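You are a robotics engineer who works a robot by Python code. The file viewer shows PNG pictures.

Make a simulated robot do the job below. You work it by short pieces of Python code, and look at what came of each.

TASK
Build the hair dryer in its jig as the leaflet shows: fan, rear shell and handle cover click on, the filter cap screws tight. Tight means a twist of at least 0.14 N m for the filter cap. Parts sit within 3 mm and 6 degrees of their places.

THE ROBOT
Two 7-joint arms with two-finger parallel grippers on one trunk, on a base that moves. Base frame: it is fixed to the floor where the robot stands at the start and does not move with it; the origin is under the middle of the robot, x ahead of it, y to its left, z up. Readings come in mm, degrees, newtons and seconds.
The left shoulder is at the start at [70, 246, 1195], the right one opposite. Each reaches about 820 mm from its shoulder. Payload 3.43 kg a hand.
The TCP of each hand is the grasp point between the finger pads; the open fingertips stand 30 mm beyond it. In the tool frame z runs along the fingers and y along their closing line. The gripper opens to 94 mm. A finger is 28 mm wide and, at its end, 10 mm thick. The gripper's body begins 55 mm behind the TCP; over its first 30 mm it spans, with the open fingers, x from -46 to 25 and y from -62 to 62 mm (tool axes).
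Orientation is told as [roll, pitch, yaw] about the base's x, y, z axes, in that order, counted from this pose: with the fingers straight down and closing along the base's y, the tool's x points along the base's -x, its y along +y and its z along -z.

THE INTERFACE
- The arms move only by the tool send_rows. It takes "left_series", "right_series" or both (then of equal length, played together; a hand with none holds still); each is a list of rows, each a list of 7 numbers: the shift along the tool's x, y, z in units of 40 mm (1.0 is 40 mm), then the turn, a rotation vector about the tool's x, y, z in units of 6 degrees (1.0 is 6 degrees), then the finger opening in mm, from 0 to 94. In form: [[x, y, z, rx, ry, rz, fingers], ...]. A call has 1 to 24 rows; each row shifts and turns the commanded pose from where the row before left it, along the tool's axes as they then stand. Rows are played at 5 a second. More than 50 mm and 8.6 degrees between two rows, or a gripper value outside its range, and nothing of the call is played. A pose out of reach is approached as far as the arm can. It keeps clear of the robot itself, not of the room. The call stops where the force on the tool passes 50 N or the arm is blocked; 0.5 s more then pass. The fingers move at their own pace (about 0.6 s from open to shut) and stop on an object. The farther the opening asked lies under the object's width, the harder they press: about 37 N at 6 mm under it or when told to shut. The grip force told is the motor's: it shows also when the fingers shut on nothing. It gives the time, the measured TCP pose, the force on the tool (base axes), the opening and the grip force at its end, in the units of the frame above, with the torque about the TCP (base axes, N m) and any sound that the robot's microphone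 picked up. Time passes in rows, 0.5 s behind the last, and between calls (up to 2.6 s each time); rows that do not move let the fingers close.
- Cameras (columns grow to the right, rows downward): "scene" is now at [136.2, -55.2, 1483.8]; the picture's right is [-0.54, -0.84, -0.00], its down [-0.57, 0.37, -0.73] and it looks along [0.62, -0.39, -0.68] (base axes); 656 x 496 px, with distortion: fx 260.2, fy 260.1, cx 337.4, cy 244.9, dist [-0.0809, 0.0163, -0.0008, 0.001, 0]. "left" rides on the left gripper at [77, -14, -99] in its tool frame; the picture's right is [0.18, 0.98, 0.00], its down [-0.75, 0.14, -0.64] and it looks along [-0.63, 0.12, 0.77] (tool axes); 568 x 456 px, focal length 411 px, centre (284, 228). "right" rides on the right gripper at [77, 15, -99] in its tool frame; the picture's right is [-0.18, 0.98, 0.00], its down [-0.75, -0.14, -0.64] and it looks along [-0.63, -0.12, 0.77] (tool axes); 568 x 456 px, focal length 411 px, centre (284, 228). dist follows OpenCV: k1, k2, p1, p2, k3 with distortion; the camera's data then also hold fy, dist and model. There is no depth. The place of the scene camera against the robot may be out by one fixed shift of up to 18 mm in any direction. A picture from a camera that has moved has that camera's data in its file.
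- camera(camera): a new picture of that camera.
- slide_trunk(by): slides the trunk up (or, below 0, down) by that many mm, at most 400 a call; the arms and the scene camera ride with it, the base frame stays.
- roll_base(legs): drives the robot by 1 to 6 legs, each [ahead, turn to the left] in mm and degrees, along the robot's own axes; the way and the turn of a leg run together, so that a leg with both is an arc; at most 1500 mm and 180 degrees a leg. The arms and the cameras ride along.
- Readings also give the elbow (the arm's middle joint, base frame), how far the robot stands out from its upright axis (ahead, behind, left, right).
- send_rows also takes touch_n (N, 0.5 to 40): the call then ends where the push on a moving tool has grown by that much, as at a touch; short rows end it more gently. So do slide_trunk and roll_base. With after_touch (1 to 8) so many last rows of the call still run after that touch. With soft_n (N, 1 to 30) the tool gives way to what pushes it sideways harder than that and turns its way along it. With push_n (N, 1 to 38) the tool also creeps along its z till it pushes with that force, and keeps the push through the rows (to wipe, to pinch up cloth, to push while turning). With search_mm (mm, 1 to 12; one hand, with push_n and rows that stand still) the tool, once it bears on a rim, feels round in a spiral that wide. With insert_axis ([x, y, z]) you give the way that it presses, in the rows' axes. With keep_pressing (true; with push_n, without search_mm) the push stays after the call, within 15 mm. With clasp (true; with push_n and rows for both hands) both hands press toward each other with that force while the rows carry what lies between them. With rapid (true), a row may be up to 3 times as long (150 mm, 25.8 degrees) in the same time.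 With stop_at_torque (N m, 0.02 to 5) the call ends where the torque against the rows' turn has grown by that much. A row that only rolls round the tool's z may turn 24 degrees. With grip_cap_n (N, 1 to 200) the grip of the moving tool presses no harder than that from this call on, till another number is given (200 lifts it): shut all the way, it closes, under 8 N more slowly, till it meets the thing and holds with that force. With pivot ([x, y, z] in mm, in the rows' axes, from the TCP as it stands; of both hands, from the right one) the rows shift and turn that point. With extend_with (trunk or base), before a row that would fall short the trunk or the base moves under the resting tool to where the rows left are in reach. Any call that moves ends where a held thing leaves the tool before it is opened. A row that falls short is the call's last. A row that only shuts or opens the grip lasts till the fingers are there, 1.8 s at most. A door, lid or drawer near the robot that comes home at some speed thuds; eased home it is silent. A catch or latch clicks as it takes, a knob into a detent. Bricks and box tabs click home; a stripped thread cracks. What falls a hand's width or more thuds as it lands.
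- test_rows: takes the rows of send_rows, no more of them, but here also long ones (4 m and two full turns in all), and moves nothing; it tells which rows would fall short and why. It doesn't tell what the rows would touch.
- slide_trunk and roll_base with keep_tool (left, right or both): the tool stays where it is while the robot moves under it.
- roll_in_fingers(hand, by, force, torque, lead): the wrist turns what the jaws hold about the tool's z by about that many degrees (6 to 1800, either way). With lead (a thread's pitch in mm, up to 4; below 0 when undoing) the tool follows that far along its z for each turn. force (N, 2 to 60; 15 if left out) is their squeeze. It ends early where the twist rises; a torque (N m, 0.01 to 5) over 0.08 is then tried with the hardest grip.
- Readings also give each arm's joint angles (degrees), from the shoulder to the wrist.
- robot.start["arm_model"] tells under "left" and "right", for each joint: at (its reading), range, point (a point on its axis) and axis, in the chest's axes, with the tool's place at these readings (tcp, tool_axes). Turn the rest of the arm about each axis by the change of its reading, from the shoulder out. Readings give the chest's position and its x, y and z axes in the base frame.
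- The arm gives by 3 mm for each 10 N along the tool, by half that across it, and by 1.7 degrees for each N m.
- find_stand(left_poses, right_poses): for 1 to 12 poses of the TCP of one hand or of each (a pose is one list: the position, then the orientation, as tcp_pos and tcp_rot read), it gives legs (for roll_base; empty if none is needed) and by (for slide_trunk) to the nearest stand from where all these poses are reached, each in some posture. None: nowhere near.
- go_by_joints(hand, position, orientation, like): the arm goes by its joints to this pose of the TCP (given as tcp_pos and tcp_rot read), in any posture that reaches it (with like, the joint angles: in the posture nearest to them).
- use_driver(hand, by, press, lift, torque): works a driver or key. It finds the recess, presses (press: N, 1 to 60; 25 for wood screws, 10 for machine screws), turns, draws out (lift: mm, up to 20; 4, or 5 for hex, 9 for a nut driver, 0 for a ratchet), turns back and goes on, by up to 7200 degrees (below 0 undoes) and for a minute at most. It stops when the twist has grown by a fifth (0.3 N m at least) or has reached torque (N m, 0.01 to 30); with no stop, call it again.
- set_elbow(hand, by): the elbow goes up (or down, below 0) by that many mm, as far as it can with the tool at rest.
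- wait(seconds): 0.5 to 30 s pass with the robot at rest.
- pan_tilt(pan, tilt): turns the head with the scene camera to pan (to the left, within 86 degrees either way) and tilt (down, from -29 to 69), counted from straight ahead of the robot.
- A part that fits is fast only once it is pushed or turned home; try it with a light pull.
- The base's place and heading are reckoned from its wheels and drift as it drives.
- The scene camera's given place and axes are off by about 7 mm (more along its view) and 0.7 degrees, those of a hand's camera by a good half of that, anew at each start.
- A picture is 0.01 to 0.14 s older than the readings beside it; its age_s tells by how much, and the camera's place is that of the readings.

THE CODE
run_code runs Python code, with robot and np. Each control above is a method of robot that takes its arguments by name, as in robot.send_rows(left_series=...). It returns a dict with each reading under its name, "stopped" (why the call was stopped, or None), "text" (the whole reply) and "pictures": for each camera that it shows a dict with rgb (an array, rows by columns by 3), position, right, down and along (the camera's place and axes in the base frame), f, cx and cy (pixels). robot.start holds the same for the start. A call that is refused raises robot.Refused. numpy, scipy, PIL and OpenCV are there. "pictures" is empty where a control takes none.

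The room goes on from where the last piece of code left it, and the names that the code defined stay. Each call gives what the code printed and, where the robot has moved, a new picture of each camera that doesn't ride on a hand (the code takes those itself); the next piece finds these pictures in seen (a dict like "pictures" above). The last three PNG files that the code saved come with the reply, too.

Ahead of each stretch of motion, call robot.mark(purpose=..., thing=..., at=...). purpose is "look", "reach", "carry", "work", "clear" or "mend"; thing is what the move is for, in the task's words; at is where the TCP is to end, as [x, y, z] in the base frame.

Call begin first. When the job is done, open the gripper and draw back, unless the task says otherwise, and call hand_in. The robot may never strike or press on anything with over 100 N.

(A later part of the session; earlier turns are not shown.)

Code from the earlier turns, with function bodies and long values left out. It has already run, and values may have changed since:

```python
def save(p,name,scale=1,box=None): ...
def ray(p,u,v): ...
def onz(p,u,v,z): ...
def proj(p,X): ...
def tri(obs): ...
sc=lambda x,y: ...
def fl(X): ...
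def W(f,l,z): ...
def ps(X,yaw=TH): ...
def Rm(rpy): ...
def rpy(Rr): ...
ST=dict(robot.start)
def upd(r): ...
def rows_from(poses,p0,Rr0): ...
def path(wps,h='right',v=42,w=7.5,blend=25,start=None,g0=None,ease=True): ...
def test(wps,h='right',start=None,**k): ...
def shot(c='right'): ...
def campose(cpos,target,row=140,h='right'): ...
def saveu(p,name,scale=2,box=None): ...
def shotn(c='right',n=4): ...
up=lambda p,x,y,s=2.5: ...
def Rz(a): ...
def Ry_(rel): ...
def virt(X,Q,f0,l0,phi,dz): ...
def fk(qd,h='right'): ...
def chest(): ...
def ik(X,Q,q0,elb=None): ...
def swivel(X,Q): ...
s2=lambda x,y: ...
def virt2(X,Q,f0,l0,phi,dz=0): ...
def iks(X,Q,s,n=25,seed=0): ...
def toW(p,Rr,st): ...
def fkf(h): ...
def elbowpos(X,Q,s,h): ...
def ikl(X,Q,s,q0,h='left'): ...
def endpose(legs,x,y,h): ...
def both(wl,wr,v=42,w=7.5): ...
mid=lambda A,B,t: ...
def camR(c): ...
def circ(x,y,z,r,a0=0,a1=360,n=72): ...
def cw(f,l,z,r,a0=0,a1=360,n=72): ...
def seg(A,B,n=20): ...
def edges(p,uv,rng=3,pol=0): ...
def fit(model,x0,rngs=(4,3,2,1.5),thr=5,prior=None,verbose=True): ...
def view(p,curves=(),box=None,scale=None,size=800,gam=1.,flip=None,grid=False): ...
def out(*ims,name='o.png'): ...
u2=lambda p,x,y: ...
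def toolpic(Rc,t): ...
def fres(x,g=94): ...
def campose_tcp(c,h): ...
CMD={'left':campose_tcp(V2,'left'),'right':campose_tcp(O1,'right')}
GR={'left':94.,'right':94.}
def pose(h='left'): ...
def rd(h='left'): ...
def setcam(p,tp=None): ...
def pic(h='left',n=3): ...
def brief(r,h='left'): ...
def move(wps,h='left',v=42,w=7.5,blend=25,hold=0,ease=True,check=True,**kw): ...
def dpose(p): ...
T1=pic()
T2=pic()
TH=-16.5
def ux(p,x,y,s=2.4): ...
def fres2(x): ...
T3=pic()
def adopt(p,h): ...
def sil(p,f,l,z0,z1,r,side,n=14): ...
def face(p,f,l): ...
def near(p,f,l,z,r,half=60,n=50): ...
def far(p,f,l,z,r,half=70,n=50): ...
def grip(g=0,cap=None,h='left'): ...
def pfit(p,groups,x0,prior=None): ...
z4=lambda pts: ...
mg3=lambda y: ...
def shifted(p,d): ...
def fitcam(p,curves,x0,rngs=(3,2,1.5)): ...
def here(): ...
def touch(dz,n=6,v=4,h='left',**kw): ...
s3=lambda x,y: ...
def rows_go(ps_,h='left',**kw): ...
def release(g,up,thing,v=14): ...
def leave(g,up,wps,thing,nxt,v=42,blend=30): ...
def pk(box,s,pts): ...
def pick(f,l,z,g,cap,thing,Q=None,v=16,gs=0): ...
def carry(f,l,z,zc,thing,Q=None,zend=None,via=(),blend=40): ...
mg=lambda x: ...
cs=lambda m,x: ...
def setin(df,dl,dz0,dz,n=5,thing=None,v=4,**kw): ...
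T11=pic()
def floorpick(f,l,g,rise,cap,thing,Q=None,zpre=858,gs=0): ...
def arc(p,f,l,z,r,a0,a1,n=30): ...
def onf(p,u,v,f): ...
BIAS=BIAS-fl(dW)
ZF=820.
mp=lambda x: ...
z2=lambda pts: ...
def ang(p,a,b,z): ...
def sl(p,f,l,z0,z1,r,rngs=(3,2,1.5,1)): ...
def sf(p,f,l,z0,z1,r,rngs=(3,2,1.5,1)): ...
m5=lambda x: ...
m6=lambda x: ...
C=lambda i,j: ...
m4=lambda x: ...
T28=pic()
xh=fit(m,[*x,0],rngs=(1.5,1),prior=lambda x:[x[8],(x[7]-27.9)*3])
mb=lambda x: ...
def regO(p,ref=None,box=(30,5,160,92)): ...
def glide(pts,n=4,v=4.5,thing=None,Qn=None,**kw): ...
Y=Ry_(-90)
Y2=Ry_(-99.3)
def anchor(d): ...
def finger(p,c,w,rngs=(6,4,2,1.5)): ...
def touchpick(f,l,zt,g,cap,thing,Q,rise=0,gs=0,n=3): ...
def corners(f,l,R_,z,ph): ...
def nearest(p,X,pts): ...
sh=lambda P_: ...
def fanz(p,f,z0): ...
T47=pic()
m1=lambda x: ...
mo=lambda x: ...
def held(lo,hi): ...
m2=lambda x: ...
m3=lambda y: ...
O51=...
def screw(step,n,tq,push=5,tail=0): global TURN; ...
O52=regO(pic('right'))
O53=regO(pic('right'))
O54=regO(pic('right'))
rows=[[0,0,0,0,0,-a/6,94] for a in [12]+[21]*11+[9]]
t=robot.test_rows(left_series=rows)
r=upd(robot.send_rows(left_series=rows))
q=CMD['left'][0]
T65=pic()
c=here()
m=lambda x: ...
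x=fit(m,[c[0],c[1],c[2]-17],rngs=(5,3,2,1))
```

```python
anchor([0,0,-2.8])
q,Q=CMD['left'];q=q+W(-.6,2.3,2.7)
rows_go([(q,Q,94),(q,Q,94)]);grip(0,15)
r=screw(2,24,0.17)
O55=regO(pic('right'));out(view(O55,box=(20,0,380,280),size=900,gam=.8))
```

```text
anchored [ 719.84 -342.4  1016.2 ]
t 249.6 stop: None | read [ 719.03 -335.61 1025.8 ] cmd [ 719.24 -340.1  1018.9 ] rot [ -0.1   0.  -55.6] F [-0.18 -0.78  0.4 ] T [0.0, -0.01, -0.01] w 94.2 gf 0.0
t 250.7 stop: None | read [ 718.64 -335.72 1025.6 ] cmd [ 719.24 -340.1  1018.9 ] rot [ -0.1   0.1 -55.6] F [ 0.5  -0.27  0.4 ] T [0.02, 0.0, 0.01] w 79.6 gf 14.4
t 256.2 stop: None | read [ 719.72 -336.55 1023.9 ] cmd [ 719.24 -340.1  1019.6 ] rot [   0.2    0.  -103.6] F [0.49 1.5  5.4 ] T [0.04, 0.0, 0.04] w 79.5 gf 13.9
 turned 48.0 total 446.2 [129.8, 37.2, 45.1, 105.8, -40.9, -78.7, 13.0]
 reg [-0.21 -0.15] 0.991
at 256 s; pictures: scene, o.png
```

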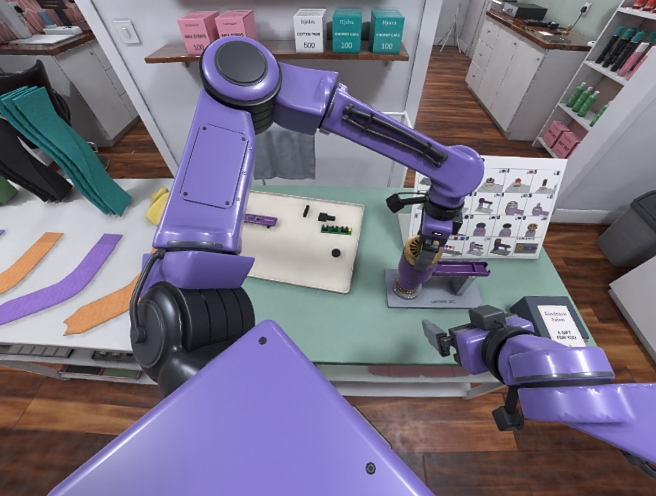

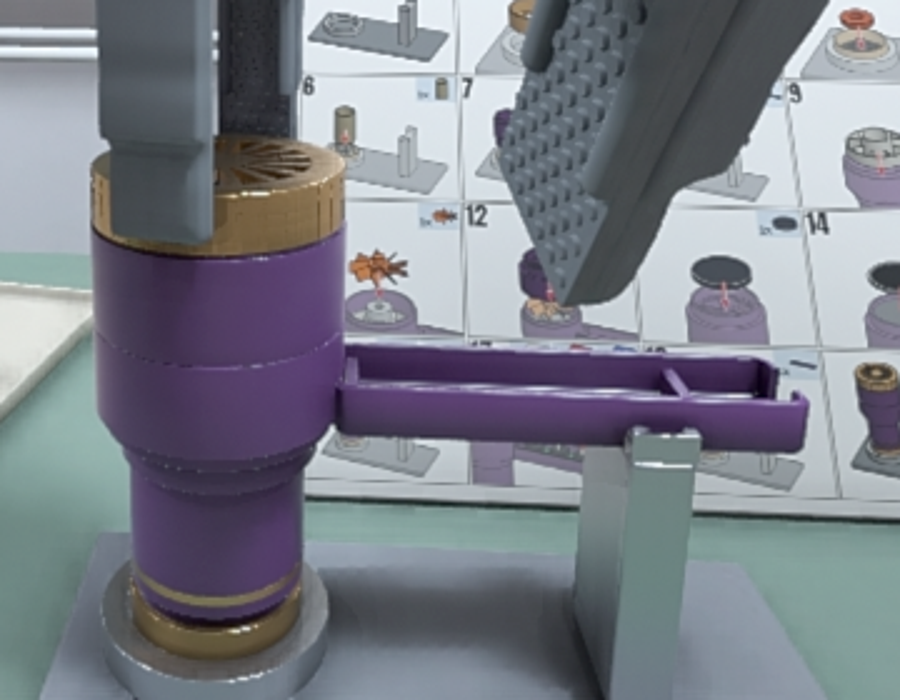

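```python
for p,t in((O51,0),(O52,200),(O53,344),(O54,398),(O55,446)):
    l0=sl(p,720.5,-341,956,978,41.7)[0]
    x=fit(lambda x:[(p,arc(p,720.3,l0,x[0],40.4,130,165,15)),(p,arc(p,720.3,l0,x[0],40.4,105,125,10))],[1008-t/100],rngs=(3,2,1),verbose=False);print(t,x)
out(view(O53,box=(235,160,355,240),size=500,gam=.7),view(O54,box=(235,160,355,240),size=500,gam=.7),view(O55,box=(235,160,355,240),size=500,gam=.7))
```

```text
sil z 956 978 l,r [-341.39   41.15]
0 [1007.28]
sil z 956 978 l,r [-343.06   41.16]
200 [1005.99]
sil z 956 978 l,r [-341.65   41.2 ]
344 [1004.52]
sil z 956 978 l,r [-341.76   41.08]
398 [1003.8]
sil z 956 978 l,r [-341.57   41.22]
446 [1003.25]
at 256 s; pictures: o.png
```

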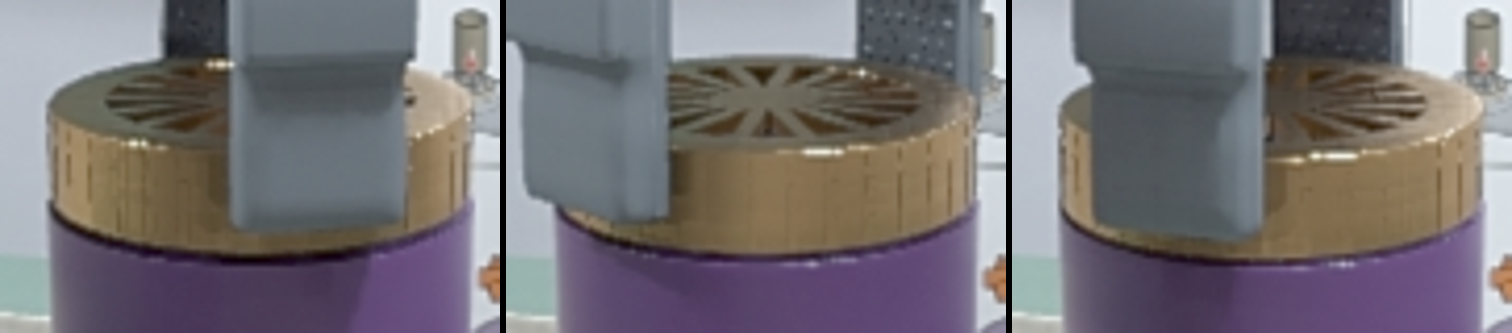

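```python
r=screw(3.5,24,0.15)
O56=regO(pic('right'));p=O56;l0=sl(p,720.5,-341,956,978,41.7)[0]
print(fit(lambda x:[(p,arc(p,720.3,l0,x[0],40.4,130,165,15)),(p,arc(p,720.3,l0,x[0],40.4,105,125,10))],[1002.5],rngs=(3,2,1),verbose=False))
out(view(O56,box=(20,0,380,280),size=800,gam=.8))
```

```text
t 261.9 stop: stopped in row 24 (left hand): the torque grew by the amount asked; the commanded pose is now the measured one | read [ 719.04 -336.02 1023.1 ] cmd [ 719.24 -340.1  1018.8 ] rot [  0.2   0.2 174.7] F [-0.28  0.23  1.2 ] T [0.0, -0.05, -0.18] w 79.5 gf 14.6
   > stopped in row 24 (left hand): the torque grew by the amount asked; the commanded pose is now the measured one
 turned 81.7 total 527.9 [120.4, 43.1, 56.9, 105.9, -45.9, -87.9, -61.9]
 reg [-0.08  0.12] 0.994
sil z 956 978 l,r [-340.89   41.36]
[1002.47]
at 262 s; pictures: scene, o.png
```

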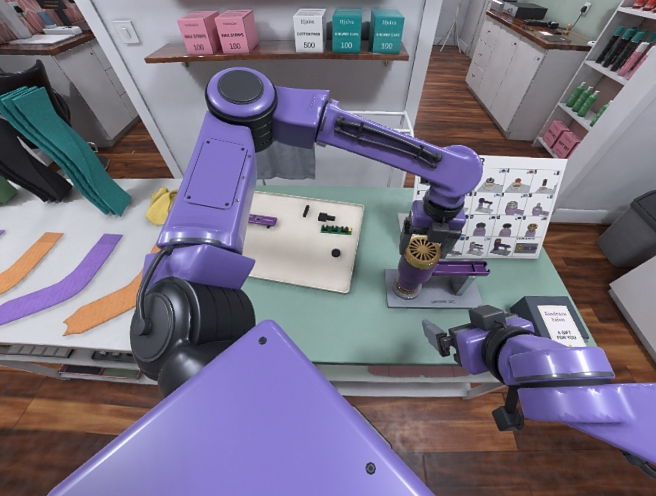

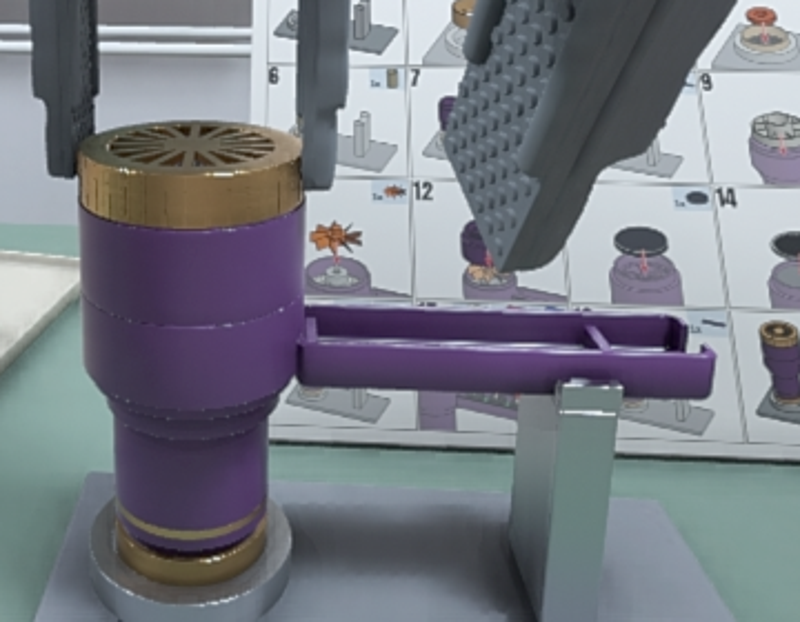

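```python
tot=0
for i in range(10):
    st_=.5
    r=upd(robot.send_rows(left_series=[[0,0,0,0,0,st_/6,0],[0]*7,[0]*7]));tot+=st_
    print(tot,r['left_torque'],r['left_tcp_rot'],r['left_contact_force'],r['stopped'],[l for l in r['text'].split('\n') if 'heard' in l or 'mean' in l])
    if r['left_torque'][2]>=.21 or 'heard' in r['text']: break
```

```text
0.5 [-0.01, 0.02, -0.02] [0.2, 0.2, 158.2] [0.6, -0.4, -0.7] None ['left_mean force: [-0.29, -0.36, 0.29]', 'right_mean force: [-0.47, 0.06, -0.03]']
1.0 [0.01, 0.04, 0.02] [0.2, 0.1, 157.9] [0.2, 0.4, 0.0] None ['left_mean force: [0.38, -0.04, 0.64]', 'right_mean force: [-0.18, -0.05, 0.18]']
1.5 [-0.04, 0.01, 0.17] [0.1, 0.1, 157.5] [-0.6, 0.1, 0.4] None ['left_mean force: [0.18, 0.14, 0.6]', 'right_mean force: [-0.17, 0.02, -0.04]']
2.0 [0.01, -0.02, 0.22] [0.1, 0.1, 156.9] [0.4, 0.3, 1.0] None ['left_mean force: [0.21, 0.01, 0.23]', 'right_mean force: [-0.04, 0.09, -0.16]']
at 265 s; pictures: scene
```

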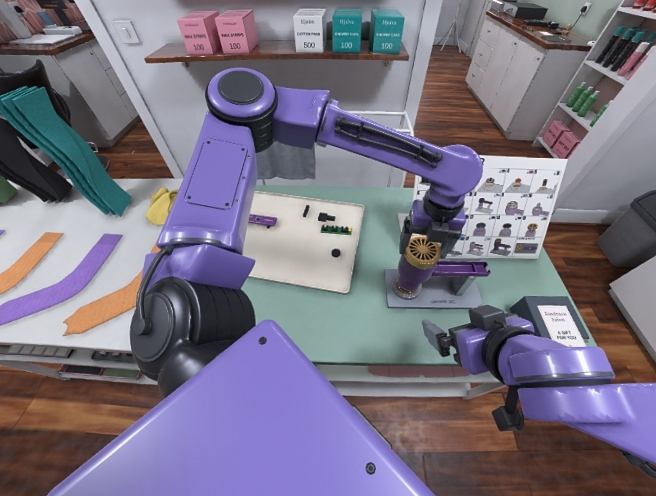

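```python
for i in range(2):
    r=upd(robot.send_rows(left_series=[[0,0,0,0,0,.5/6,0],[0]*7,[0]*7]));tot+=.5
    print(tot,r['left_torque'],r['left_tcp_rot'],[l for l in r['text'].split('\n') if 'heard' in l])
    if r['left_torque'][2]>=.26: break
O57=regO(pic('right'));T66=pic()
print(ST['text'].split('allow')[1][:50])
out(view(O57,box=(20,0,380,280),size=900,gam=.8))
```

```text
2.5 [-0.02, 0.01, 0.18] [0.1, 0.1, 156.6] []
3.0 [-0.02, -0.06, 0.18] [0.2, 0.3, 156.0] []
 reg [-0.24  0.01] 0.996
 a turn about the tool's z of: [120.0, -300.0]
tru
at 266 s; pictures: scene, o.png
```

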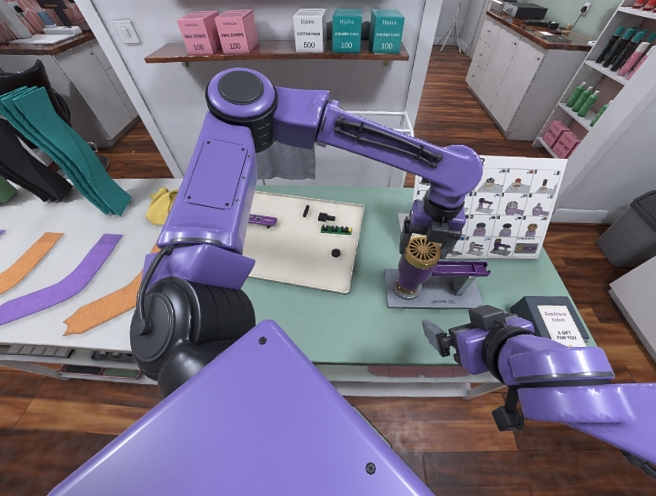

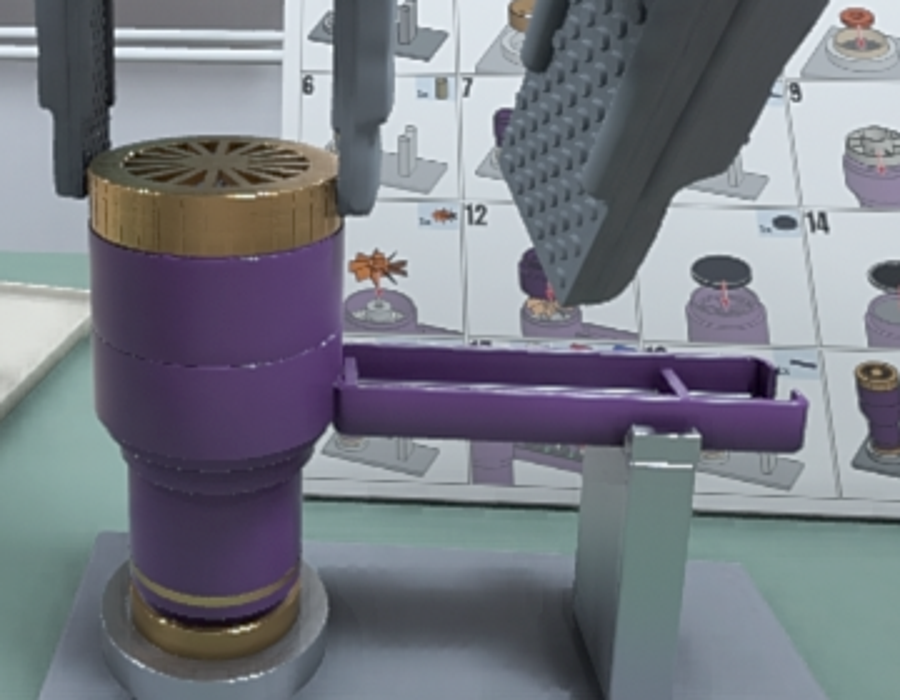

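```python
for i in range(4):
    r=upd(robot.send_rows(left_series=[[0,0,0,0,0,1.5/6,0]]*2+[[0]*7]));tot+=3
    print(tot,r['left_torque'],r['left_tcp_rot'],[l for l in r['text'].split('\n') if 'heard' in l])
    if r['left_torque'][2]>=.245 or 'heard' in r['text']: break
O57=regO(pic('right'))
```

```text
6.0 [0.02, -0.03, 0.2] [0.1, 0.2, 153.0] []
9.0 [-0.01, 0.0, 0.22] [0.1, 0.3, 150.2] []
12.0 [-0.01, 0.01, 0.22] [0.0, 0.4, 147.1] []
15.0 [-0.02, -0.07, 0.23] [-0.2, 0.5, 144.2] []
 reg [-0.28  0.03] 0.996
at 270 s; pictures: scene
```

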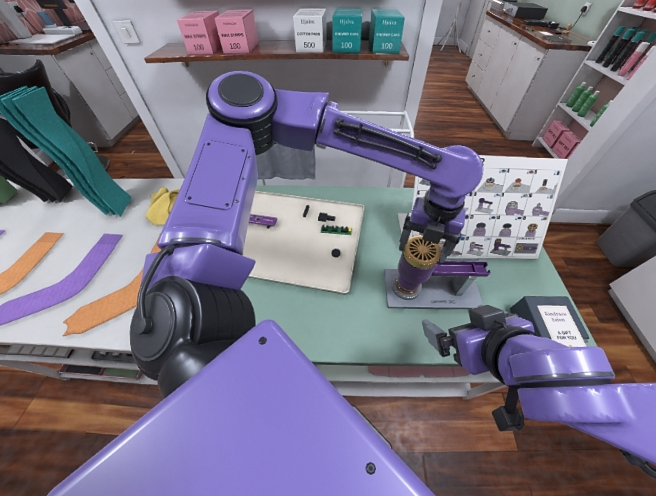

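```python
y1=rpy(rd()[1])[2];CMD['left']=(CMD['left'][0],Rm([0,0,y1]))
gc=np.array([fl(onz(T1,u,v,832.3)) for u,v in z2([(148,876),(200,812),(268,848),(218,905),(270,757),(296,772)])]);print(gc,gc[:4].mean(0))
pc=np.array([fl(onz(T1,u,v,821.8)) for u,v in z2([(305,893),(377,915),(493,682)])]);print(pc)
st=np.array([fl(onz(T1,u,v,841.5)) for u,v in z2([(347,847),(389,769),(427,698)])]);print(st)
out(view(T47,box=(185,235,300,325),scale=6,gam=.6,grid=True),view(T28,box=(205,255,295,325),scale=7.7,gam=.6,grid=True),name='a.png')
out(view(O57,box=(40,100,260,165),scale=7,gam=.6,grid=True),name='b.png')
out(view(T1,box=(355,65,520,190),scale=7,gam=.7,grid=True),name='c.png')
```

```text
[[ 999.12  -82.86  832.3 ]
 [ 993.64 -108.34  832.3 ]
 [ 962.99 -101.02  832.3 ]
 [ 970.15  -78.76  832.3 ]
 [ 979.16 -134.12  832.3 ]
 [ 966.71 -130.45  832.3 ]] [981.48 -92.75 832.3 ]
[[ 947.66  -91.84  821.8 ]
 [ 919.49  -89.96  821.8 ]
 [ 911.22 -189.41  821.8 ]]
[[ 931.72 -104.17  841.5 ]
 [ 929.22 -134.97  841.5 ]
 [ 926.79 -166.11  841.5 ]]
at 270 s; pictures: a.png, b.png, c.png
```

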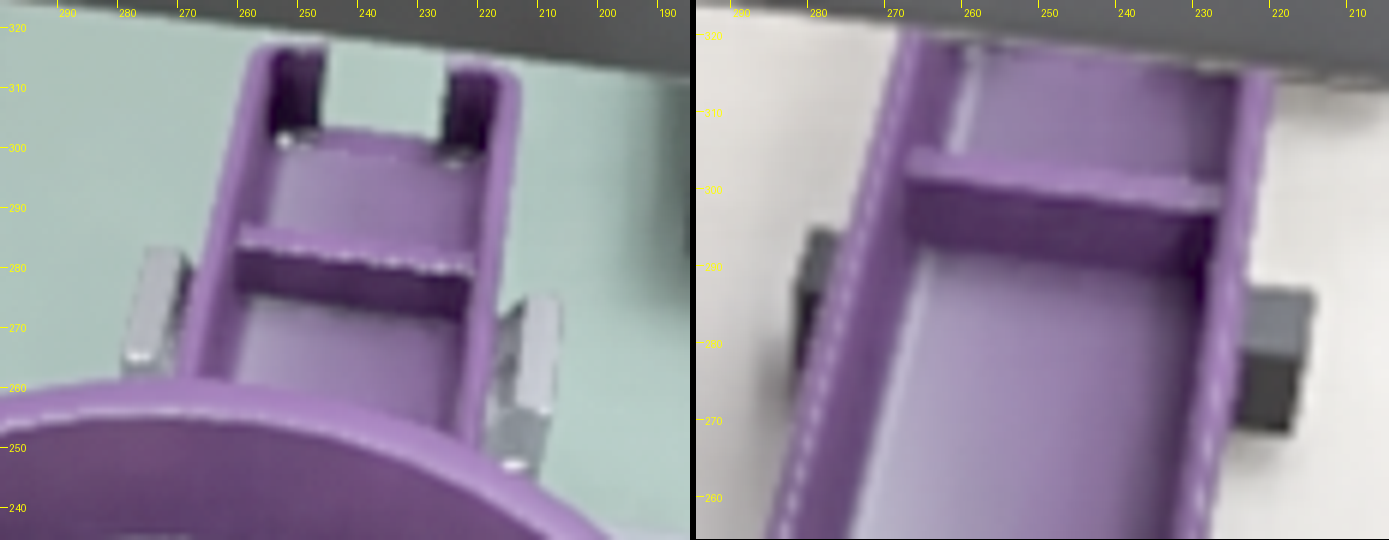

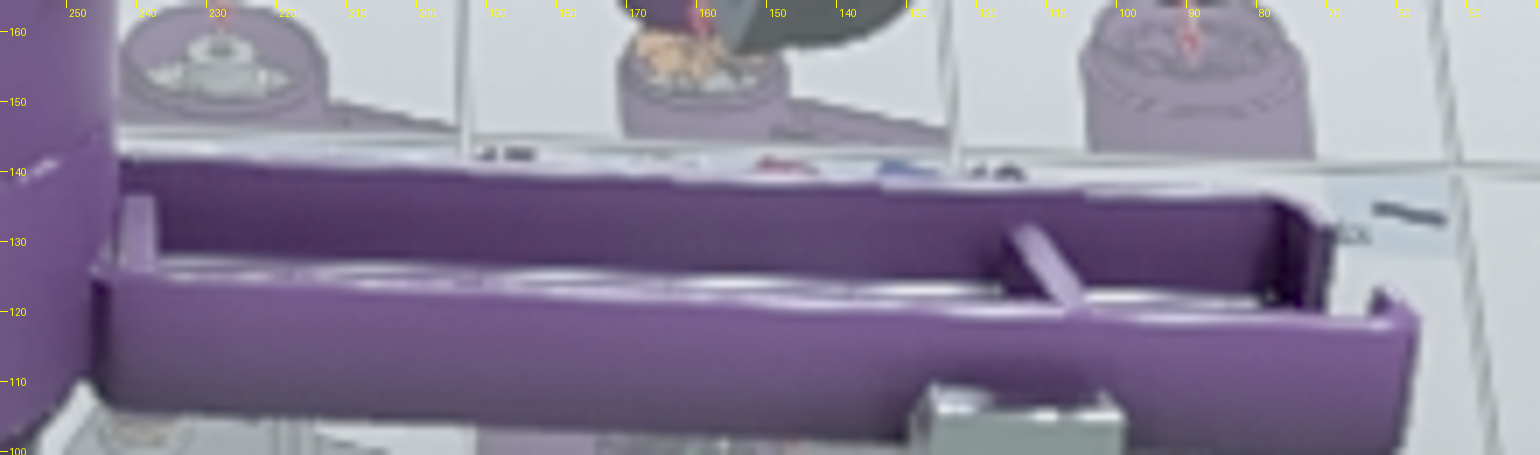

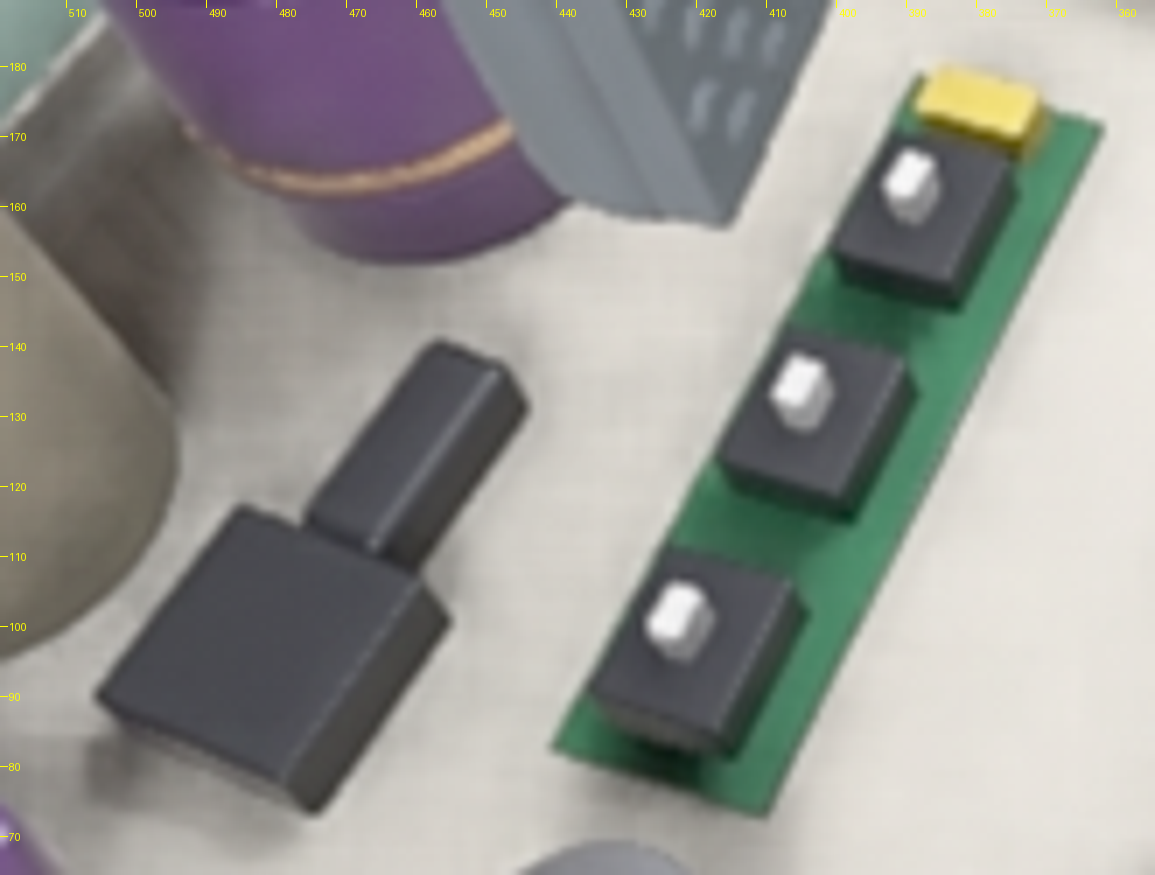

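```python
Yg=Ry_(-102)
leave(94,40,[(W(800,-230,1050),Ry_(-160),60),(W(977,-122,965),Ry_(-108),34),(W(977,-122,890),Yg,32)],'filter cap','cord grommet')
T67=pic();O58=regO(pic('right'))
out(view(T67,box=(200,30,360,200),size=850,gam=.7,grid=True),view(O58,box=(20,0,380,280),size=650,gam=.8))
```

```text
t 270.1 stop: None | read [ 718.71 -336.64 1022.6 ] cmd [ 719.24 -340.1  1018.8 ] rot [  0.2   0.1 160.1] F [-0.24  1.18  0.3 ] T [0.01, -0.04, 0.01] w 93.8 gf 0.1
t 274.6 stop: None | read [ 980.54 -120.99  893.9 ] cmd [ 977. -122.  890.] rot [   0.1    0.  -102.8] F [0.74 0.32 0.7 ] T [0.01, -0.01, -0.01] w 31.9 gf 0.1
 reg [-0.23 -0.05] 0.992
at 275 s; pictures: scene, o.png
```

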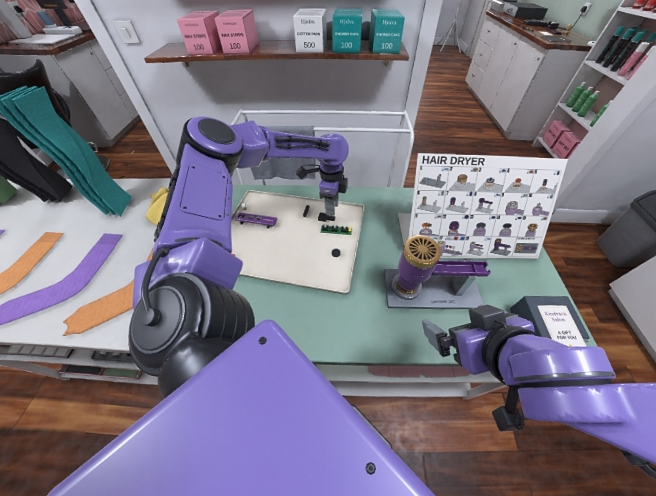

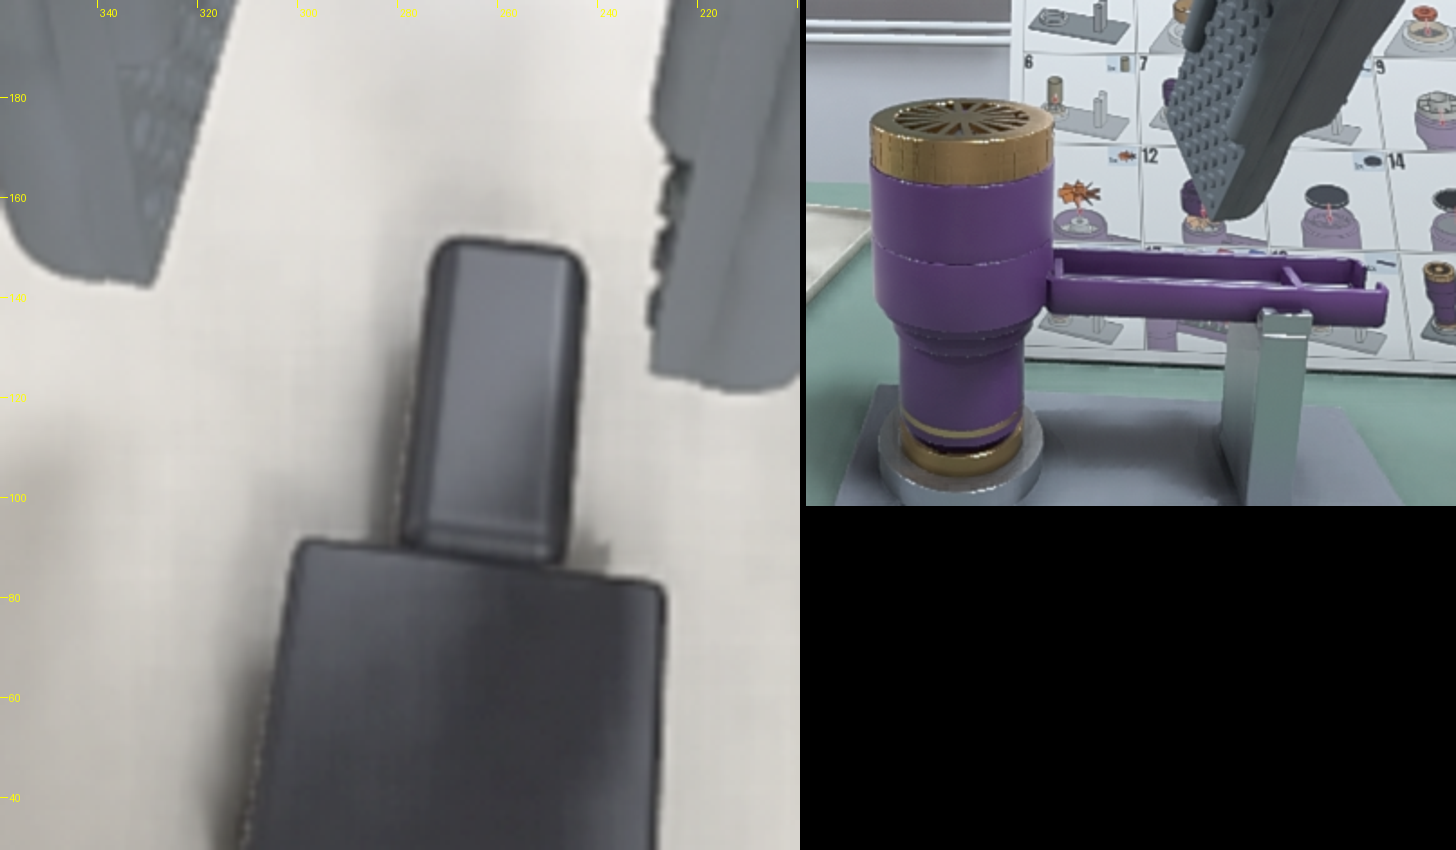

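```python
dpose(T67)
pr=(rd()[0]+T67['given'][0])/2-W(*BIAS);yw=(rpy(rd()[1])[2]+rpy(T67['given'][1])[2])/2-TH-.15
CMD['left']=(pr,Ry_(yw));print(here(),yw);T67['cmd']=T67['tool']=CMD['left'];setcam(T67)
def loc(f,l,a,pts):
    """points given as (along, across, z) of a part at f,l whose axis points at angle a"""
    t=np.radians(a);return np.array([W(f+s*np.cos(t)-u*np.sin(t),l+s*np.sin(t)+u*np.cos(t),z) for s,u,z in pts])
def ls(f,l,a,A,B_,n=16): p=loc(f,l,a,[A,B_]);return seg(p[0],p[1],n)
B=(200,30,360,200);s=5
pts=[fl(onz(T67,u,v,833)) for u,v in pk(B,s,[(296,538),(667,582),(243,850),(657,850),(432,236),(588,250),(401,545),(568,565)])]
for p_ in pts: print(p_)
# x: f,l (middle of the block's tail-side edge), angle, half width, tail half width, tail length, block length, top z, offsets of T1
def gm(x):
    f,l,a,w,tw,tl,bl,zt=x[:8];f1,l1=f+x[8],l+x[9]
    return [(T67,ls(f,l,a,(-14,w,zt-1),(-2,w,zt-1))),(T67,ls(f,l,a,(-14,-w,zt-1),(-2,-w,zt-1))),(T67,ls(f,l,a,(0,tw+1,zt-.5),(0,w-1.5,zt-.5),8)),(T67,ls(f,l,a,(0,-tw-1,zt-.5),(0,-w+1.5,zt-.5),8)),
     (T67,ls(f,l,a,(3,tw,zt-4),(tl-3,tw,zt-4))),(T67,ls(f,l,a,(3,-tw,zt-4),(tl-3,-tw,zt-4))),(T67,ls(f,l,a,(tl,-tw+2,zt-2),(tl,tw-2,zt-2),8)),
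     (T1,ls(f1,l1,a,(-bl+2,w,zt-.5),(-2,w,zt-.5))),(T1,ls(f1,l1,a,(-bl+2,-w,ZF+.5),(-2,-w,ZF+.5))),(T1,ls(f1,l1,a,(0,tw+1,zt-.5),(0,w-1.5,zt-.5),8)),(T1,ls(f1,l1,a,(-bl,-w+2,zt-.5),(-bl,w-2,zt-.5))),(T1,ls(f1,l1,a,(3,tw,zt-3),(tl-3,tw,zt-3)))]
e=(pts[0]+pts[1])/2
xg=fit(gm,[e[0],e[1],-98.5,13.8,6.4,28,26,833,0,0],rngs=(4,3,2,1.5),prior=lambda x:[(x[7]-833)*.3,x[8]*.05,x[9]*.05])
out(view(T67,cs(gm,xg)[:7],size=500,gam=.8),view(T1,cs(gm,xg)[7:],size=500,gam=.7))
```

```text
given [ 981.78 -120.76  894.87] [   0.12   -0.25 -102.78]  given-cmd [4.78 1.24 4.87]
[ 983.66 -124.88  890.08] -102.94147083991999
[ 994.66 -107.47  833.  ]
[ 966.44 -102.91  833.  ]
[998.7  -85.21 833.  ]
[969.6  -84.05 833.  ]
[ 982.67 -133.37  833.  ]
[ 969.48 -131.5   833.  ]
[ 986.58 -106.59  833.  ]
[ 973.86 -104.52  833.  ]
fit [ 980.44 -105.59  -99.58   14.53    6.93   28.7    27.45  832.84    0.99   -0.92] n 161 med|e| 0.13
at 275 s; pictures: o.png
```

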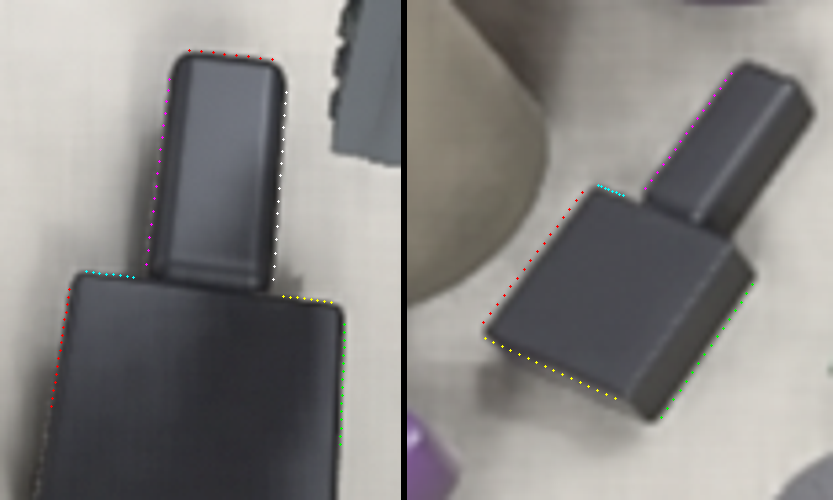

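```python
B=(40,100,260,165);s=7
for nm,pt,f in [('near rim',(700,290),703.5),('near rim end',(1400,321),703.3),('near end face',(1416,345),703.5),('far rim',(700,166),737.5),('far rim end',(1250,190),737.5),('rib far top',(1027,227),735),('rib1 far top',(139,197),735),('far inner corner',(1283,240),735),('near bottom',(500,428),705),('rib1 face',(157,230),725)]:
    print(nm,onf(O57,*pk(B,s,[pt])[0],f))
B=(185,235,300,325);s=6
for nm,pt,z in [('endL',(262,45),937),('endR',(512,72),937),('notchL',(326,48),937),('notchR',(448,60),937),('ribL',(240,237),934),('ribR',(474,272),934),('rimL',(178,375),937),('rimR',(483,440),937),('floor notch',(382,130),923),('rib base',(355,306),923)]:
    print(nm,fl(onz(T47,*pk(B,s,[pt])[0],z)))
B=(205,255,295,325);s=7.7
hc=np.array([xh[0],xh[1]]);t_=np.radians(-99.4);ax=np.array([np.cos(t_),np.sin(t_)]);ac=np.array([-ax[1],ax[0]])
for nm,pt,z in [('rib top near',(1065-696,188),848),('rib top far',(1065-696,168),848),('rib base',(1065-696,263),837),('innerL',(903-696,150),851),('innerR',(1228-696,205),851),('outerL',(868-696,150),851),('outerR',(1256-696,205),851)]:
    X=fl(onz(T28,*pk(B,s,[pt])[0],z));print(nm,(X[:2]-hc)@ax,(X[:2]-hc)@ac)
```

```text
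near rim [ 703.5  -446.87  935.09]
near rim end [ 703.3  -522.16  934.27]
near end face [ 703.5  -524.25  931.38]
far rim [ 737.5  -454.13  935.08]
far rim end [ 737.5  -519.63  934.11]
rib far top [ 735.   -492.9   929.53]
rib1 far top [ 735.   -385.54  929.82]
far inner corner [ 735.   -523.02  928.88]
near bottom [ 705.   -425.94  916.58]
rib1 face [ 725.   -387.42  930.16]
endL [ 736.22 -517.5   937.  ]
endR [ 704.02 -517.99  937.  ]
notchL [ 728.01 -518.43  937.  ]
notchR [ 712.29 -518.9   937.  ]
ribL [ 733.96 -484.09  934.  ]
ribR [ 705.45 -483.17  934.  ]
rimL [ 737.11 -456.6   937.  ]
rimR [ 702.13 -452.9   937.  ]
floor notch [ 719.73 -520.52  923.  ]
rib base [ 719.27 -486.26  923.  ]
rib top near 147.02952083703752 -0.44687689110435613
rib top far 149.83098998332704 -0.08035493881784106
rib base 149.30503721182475 -0.9202897669528483
innerL 145.96022587267828 14.548831229285906
innerR 143.89132001478524 -15.412315013513439
outerL 145.3610752184605 17.69487630399648
outerR 144.36258157585533 -17.887133081819773
at 275 s; pictures: none, as the robot has not moved
```

```python
T68=pic()
def grom(x):
    f,l,a,hw,ht,Lt,Lb,zt=x[:8]
    return [ls(f,l,a,(0,-hw,zt),(0,hw,zt)),ls(f,l,a,(-Lb,-hw,zt),(-Lb,hw,zt)),ls(f,l,a,(0,hw,zt),(-Lb,hw,zt)),ls(f,l,a,(0,-hw,zt),(-Lb,-hw,zt))]
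out(view(T68,scale=1.6),view(T68,grom(xg),size=700),name='a.png')
out(view(O58,scale=1.6),view(T47,scale=1.6),name='b.png')
print(here(), rd())
```

```text
[ 983.66 -124.88  890.08] (array([ 905.8, -394.5,  893.9]), array([[ 0.49,  0.87,  0.  ],
       [ 0.87, -0.49, -0.  ],
       [-0.  ,  0.  , -1.  ]]))
at 275 s; pictures: a.png, b.png
```

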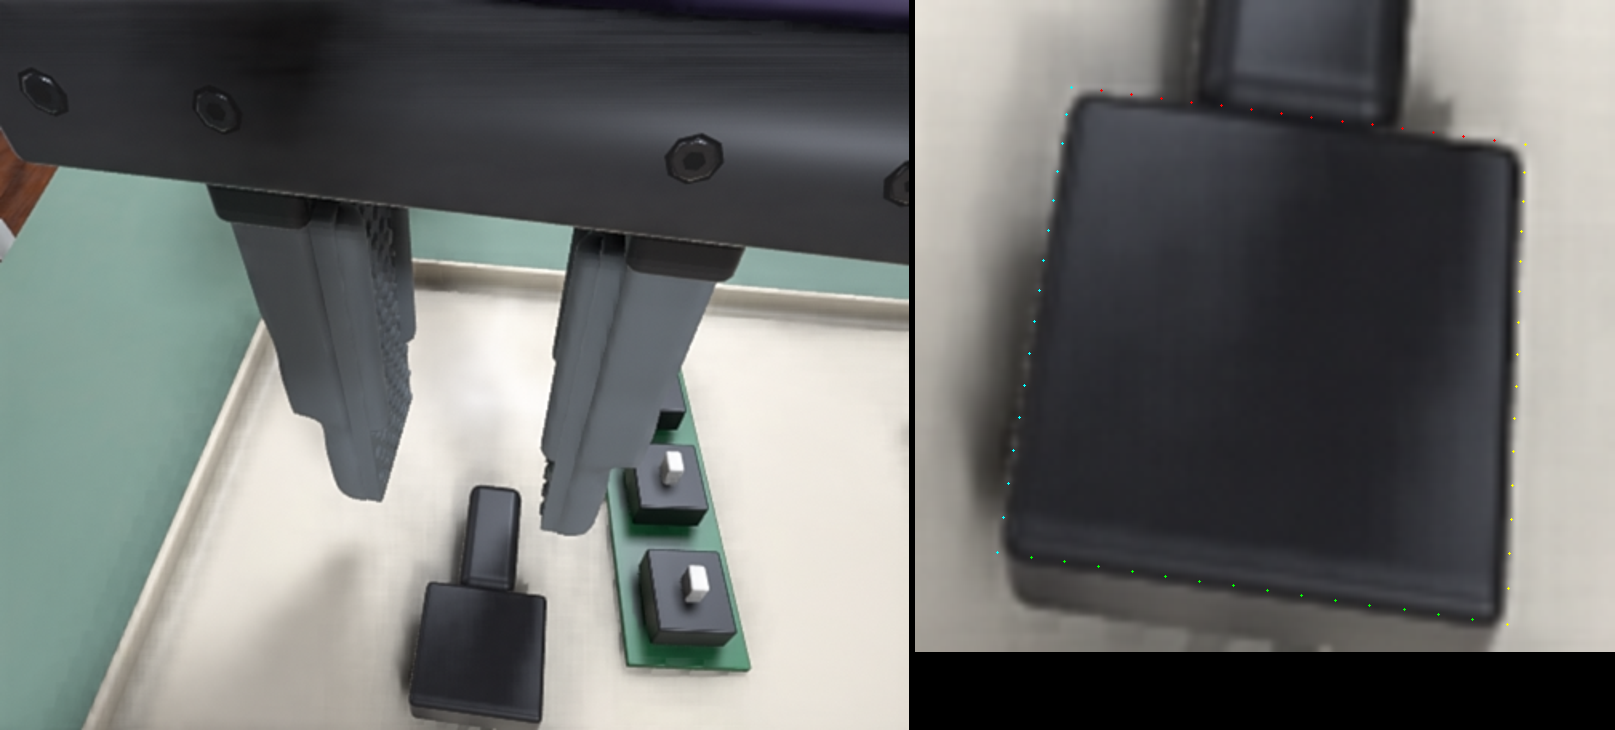

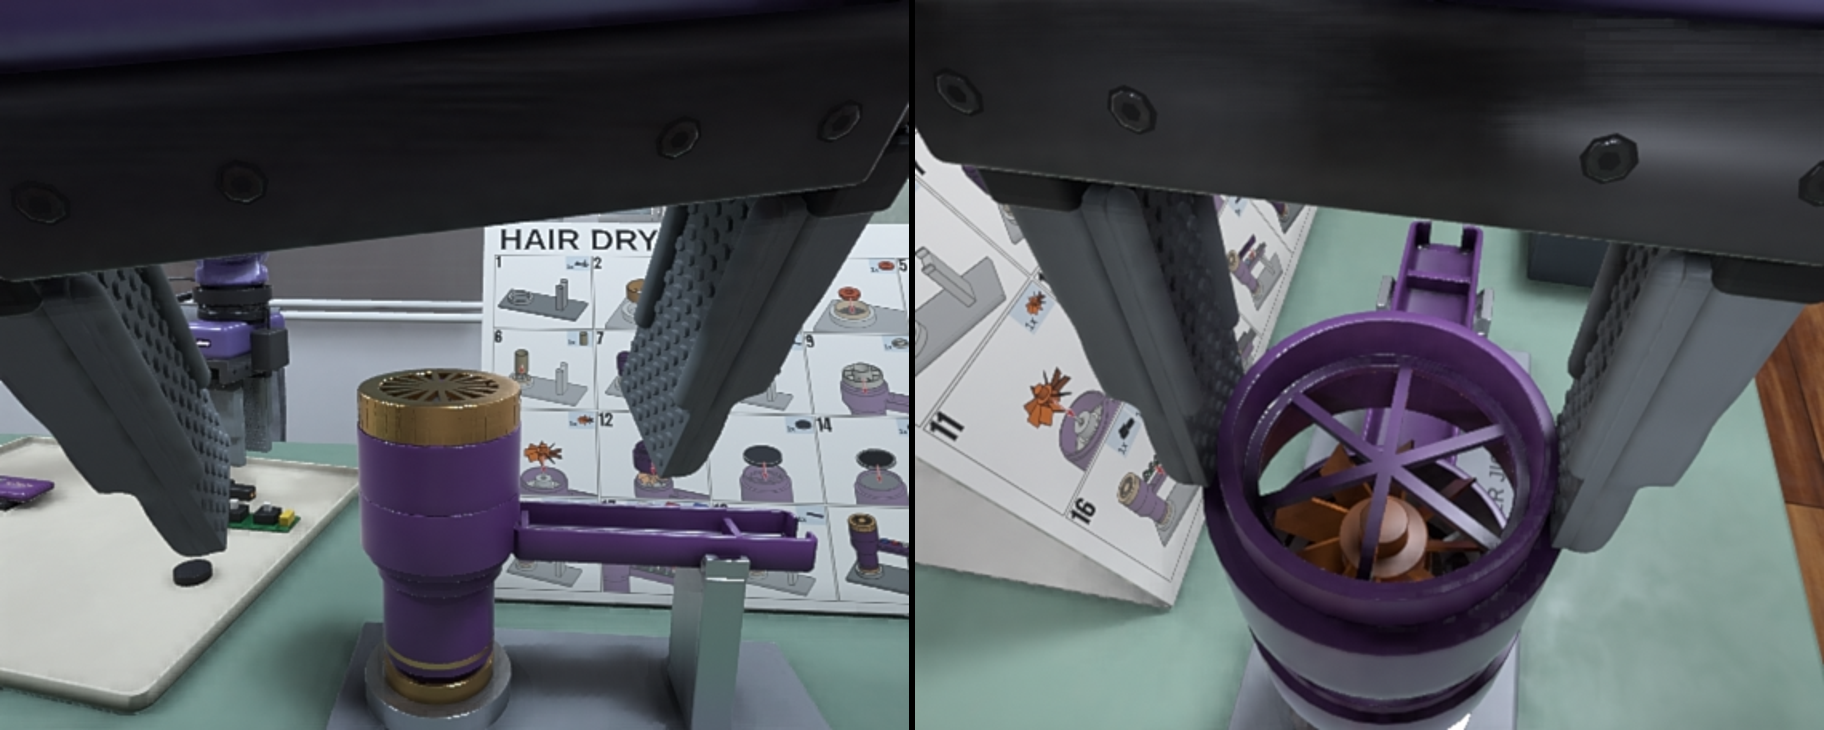

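```python
uv=pk((0,0,568,456),1.6,[(193,570)])[0]
X=onz(O58,*uv,826);print(fl(X))
ims=[]
for p in (T1,T2,T3,T11):
    ims.append(view(p,[np.array([X])],box=(0,0,568,456),scale=1.5))
out(ims[0],ims[1],name='a.png');out(ims[2],ims[3],name='b.png')
```

```text
[ 838.95 -140.32  826.  ]
at 275 s; pictures: a.png, b.png
```

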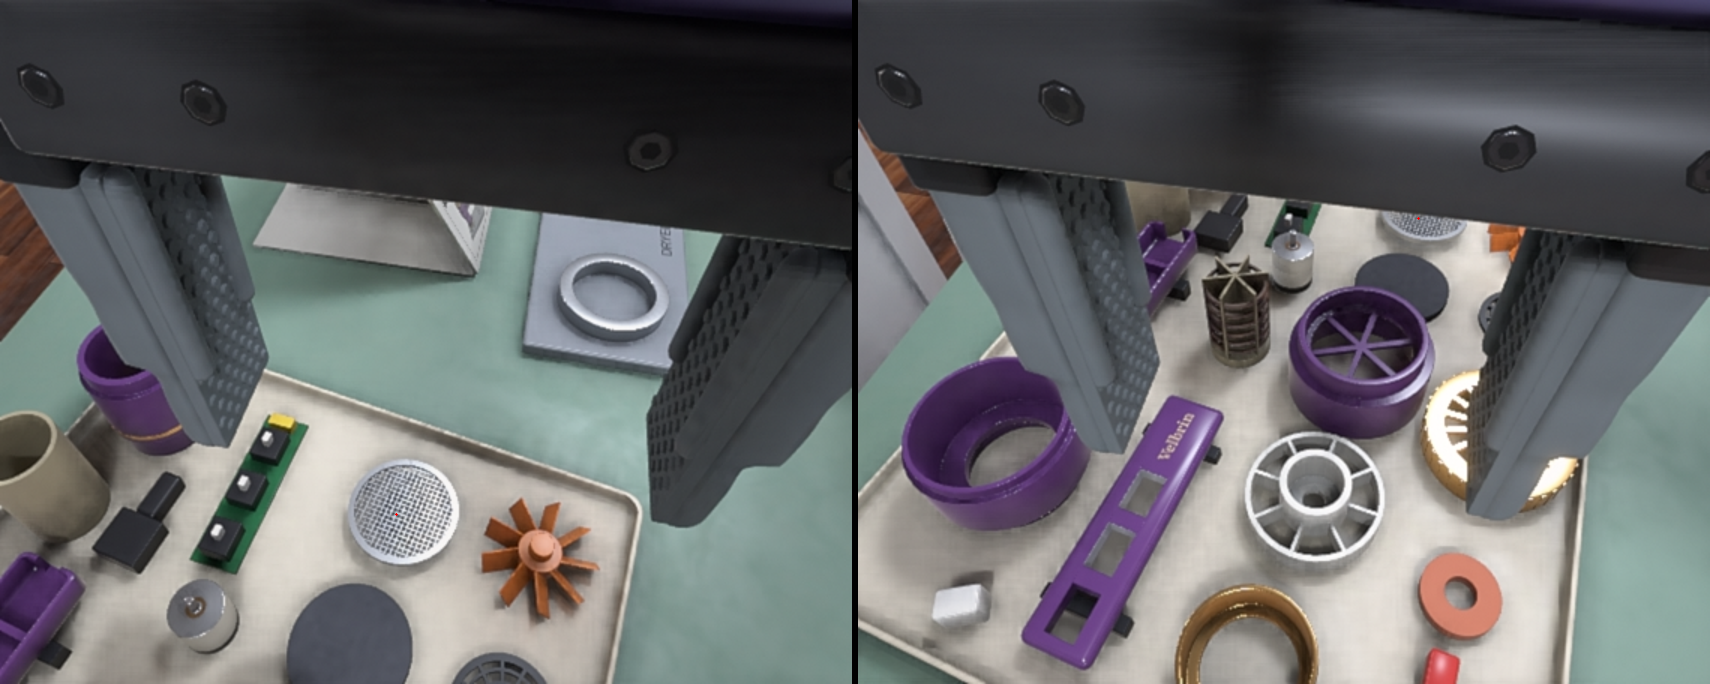

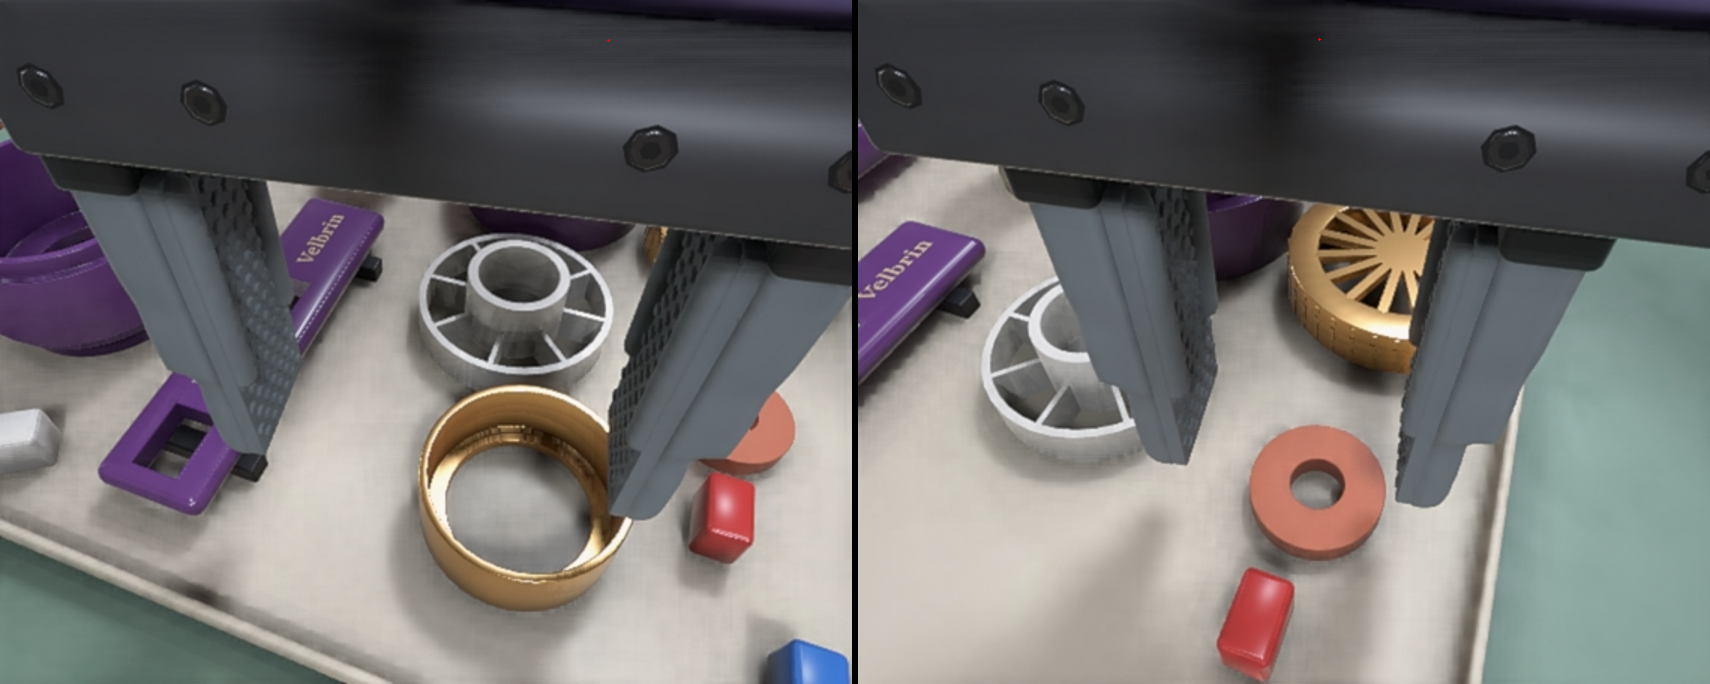

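```python
Qg=Ry_(-99.5)
G=fl(loc(xg[0],xg[1],xg[2],[(19.5,0,853.3)])[0]);print(G)
t=test([(W(*G),Qg,0),(W(G[0],G[1],960),Qg,0),(W(760,-270,1060),Y,0),(W(720,-440,1060),Y,0),(W(720,-542,1000),Y,0),(W(720,-542,950),Y,0)],'left')
t=test([(W(1037,195,900),Y2,0),(W(1037,195,853),Y2,0)],'left')
print(ST['left_joints'] if 'left_joints' in ST else [k for k in ST])
```

```text
[ 977.2  -124.82  853.3 ]
every row is in reach
every row is in reach
['stopped', 'text', 'time', 'left_tcp_pos', 'left_tcp_rot', 'left_contact_force', 'left_torque', 'left_gripper_width', 'left_finger_force', 'left_joint angles', 'left_elbow', 'right_tcp_pos', 'right_tcp_rot', 'right_contact_force', 'right_torque', 'right_gripper_width', 'right_finger_force', 'right_joint angles', 'right_elbow', 'trunk travel left (down, up)', 'robot x, y, heading', 'stands out', 'chest position', 'chest axes', 'head pan, tilt', 'pictures', 'arm_model', "right joints allow a turn about the tool's z of", 'left_mean force', 'right_mean force', 'right hand out of reach, approached as far as the arm can', 'cut short', "left joints allow a turn about the tool's z of", 'stopped in row 6 (left hand)', 'stopped in row 11 (left hand)', 'stopped in row 12 (left hand)', 'stopped in row 7 (left hand)', 'stopped in row 8 (left hand)', 'stopped in row 20 (left hand)', 'stopped in row 9 (left hand)', 'stopped in row 15 (left hand)', 'heard', 'stopped in row 10 (left hand)', 'stopped in row 24 (left hand)']
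at 275 s; pictures: scene
```

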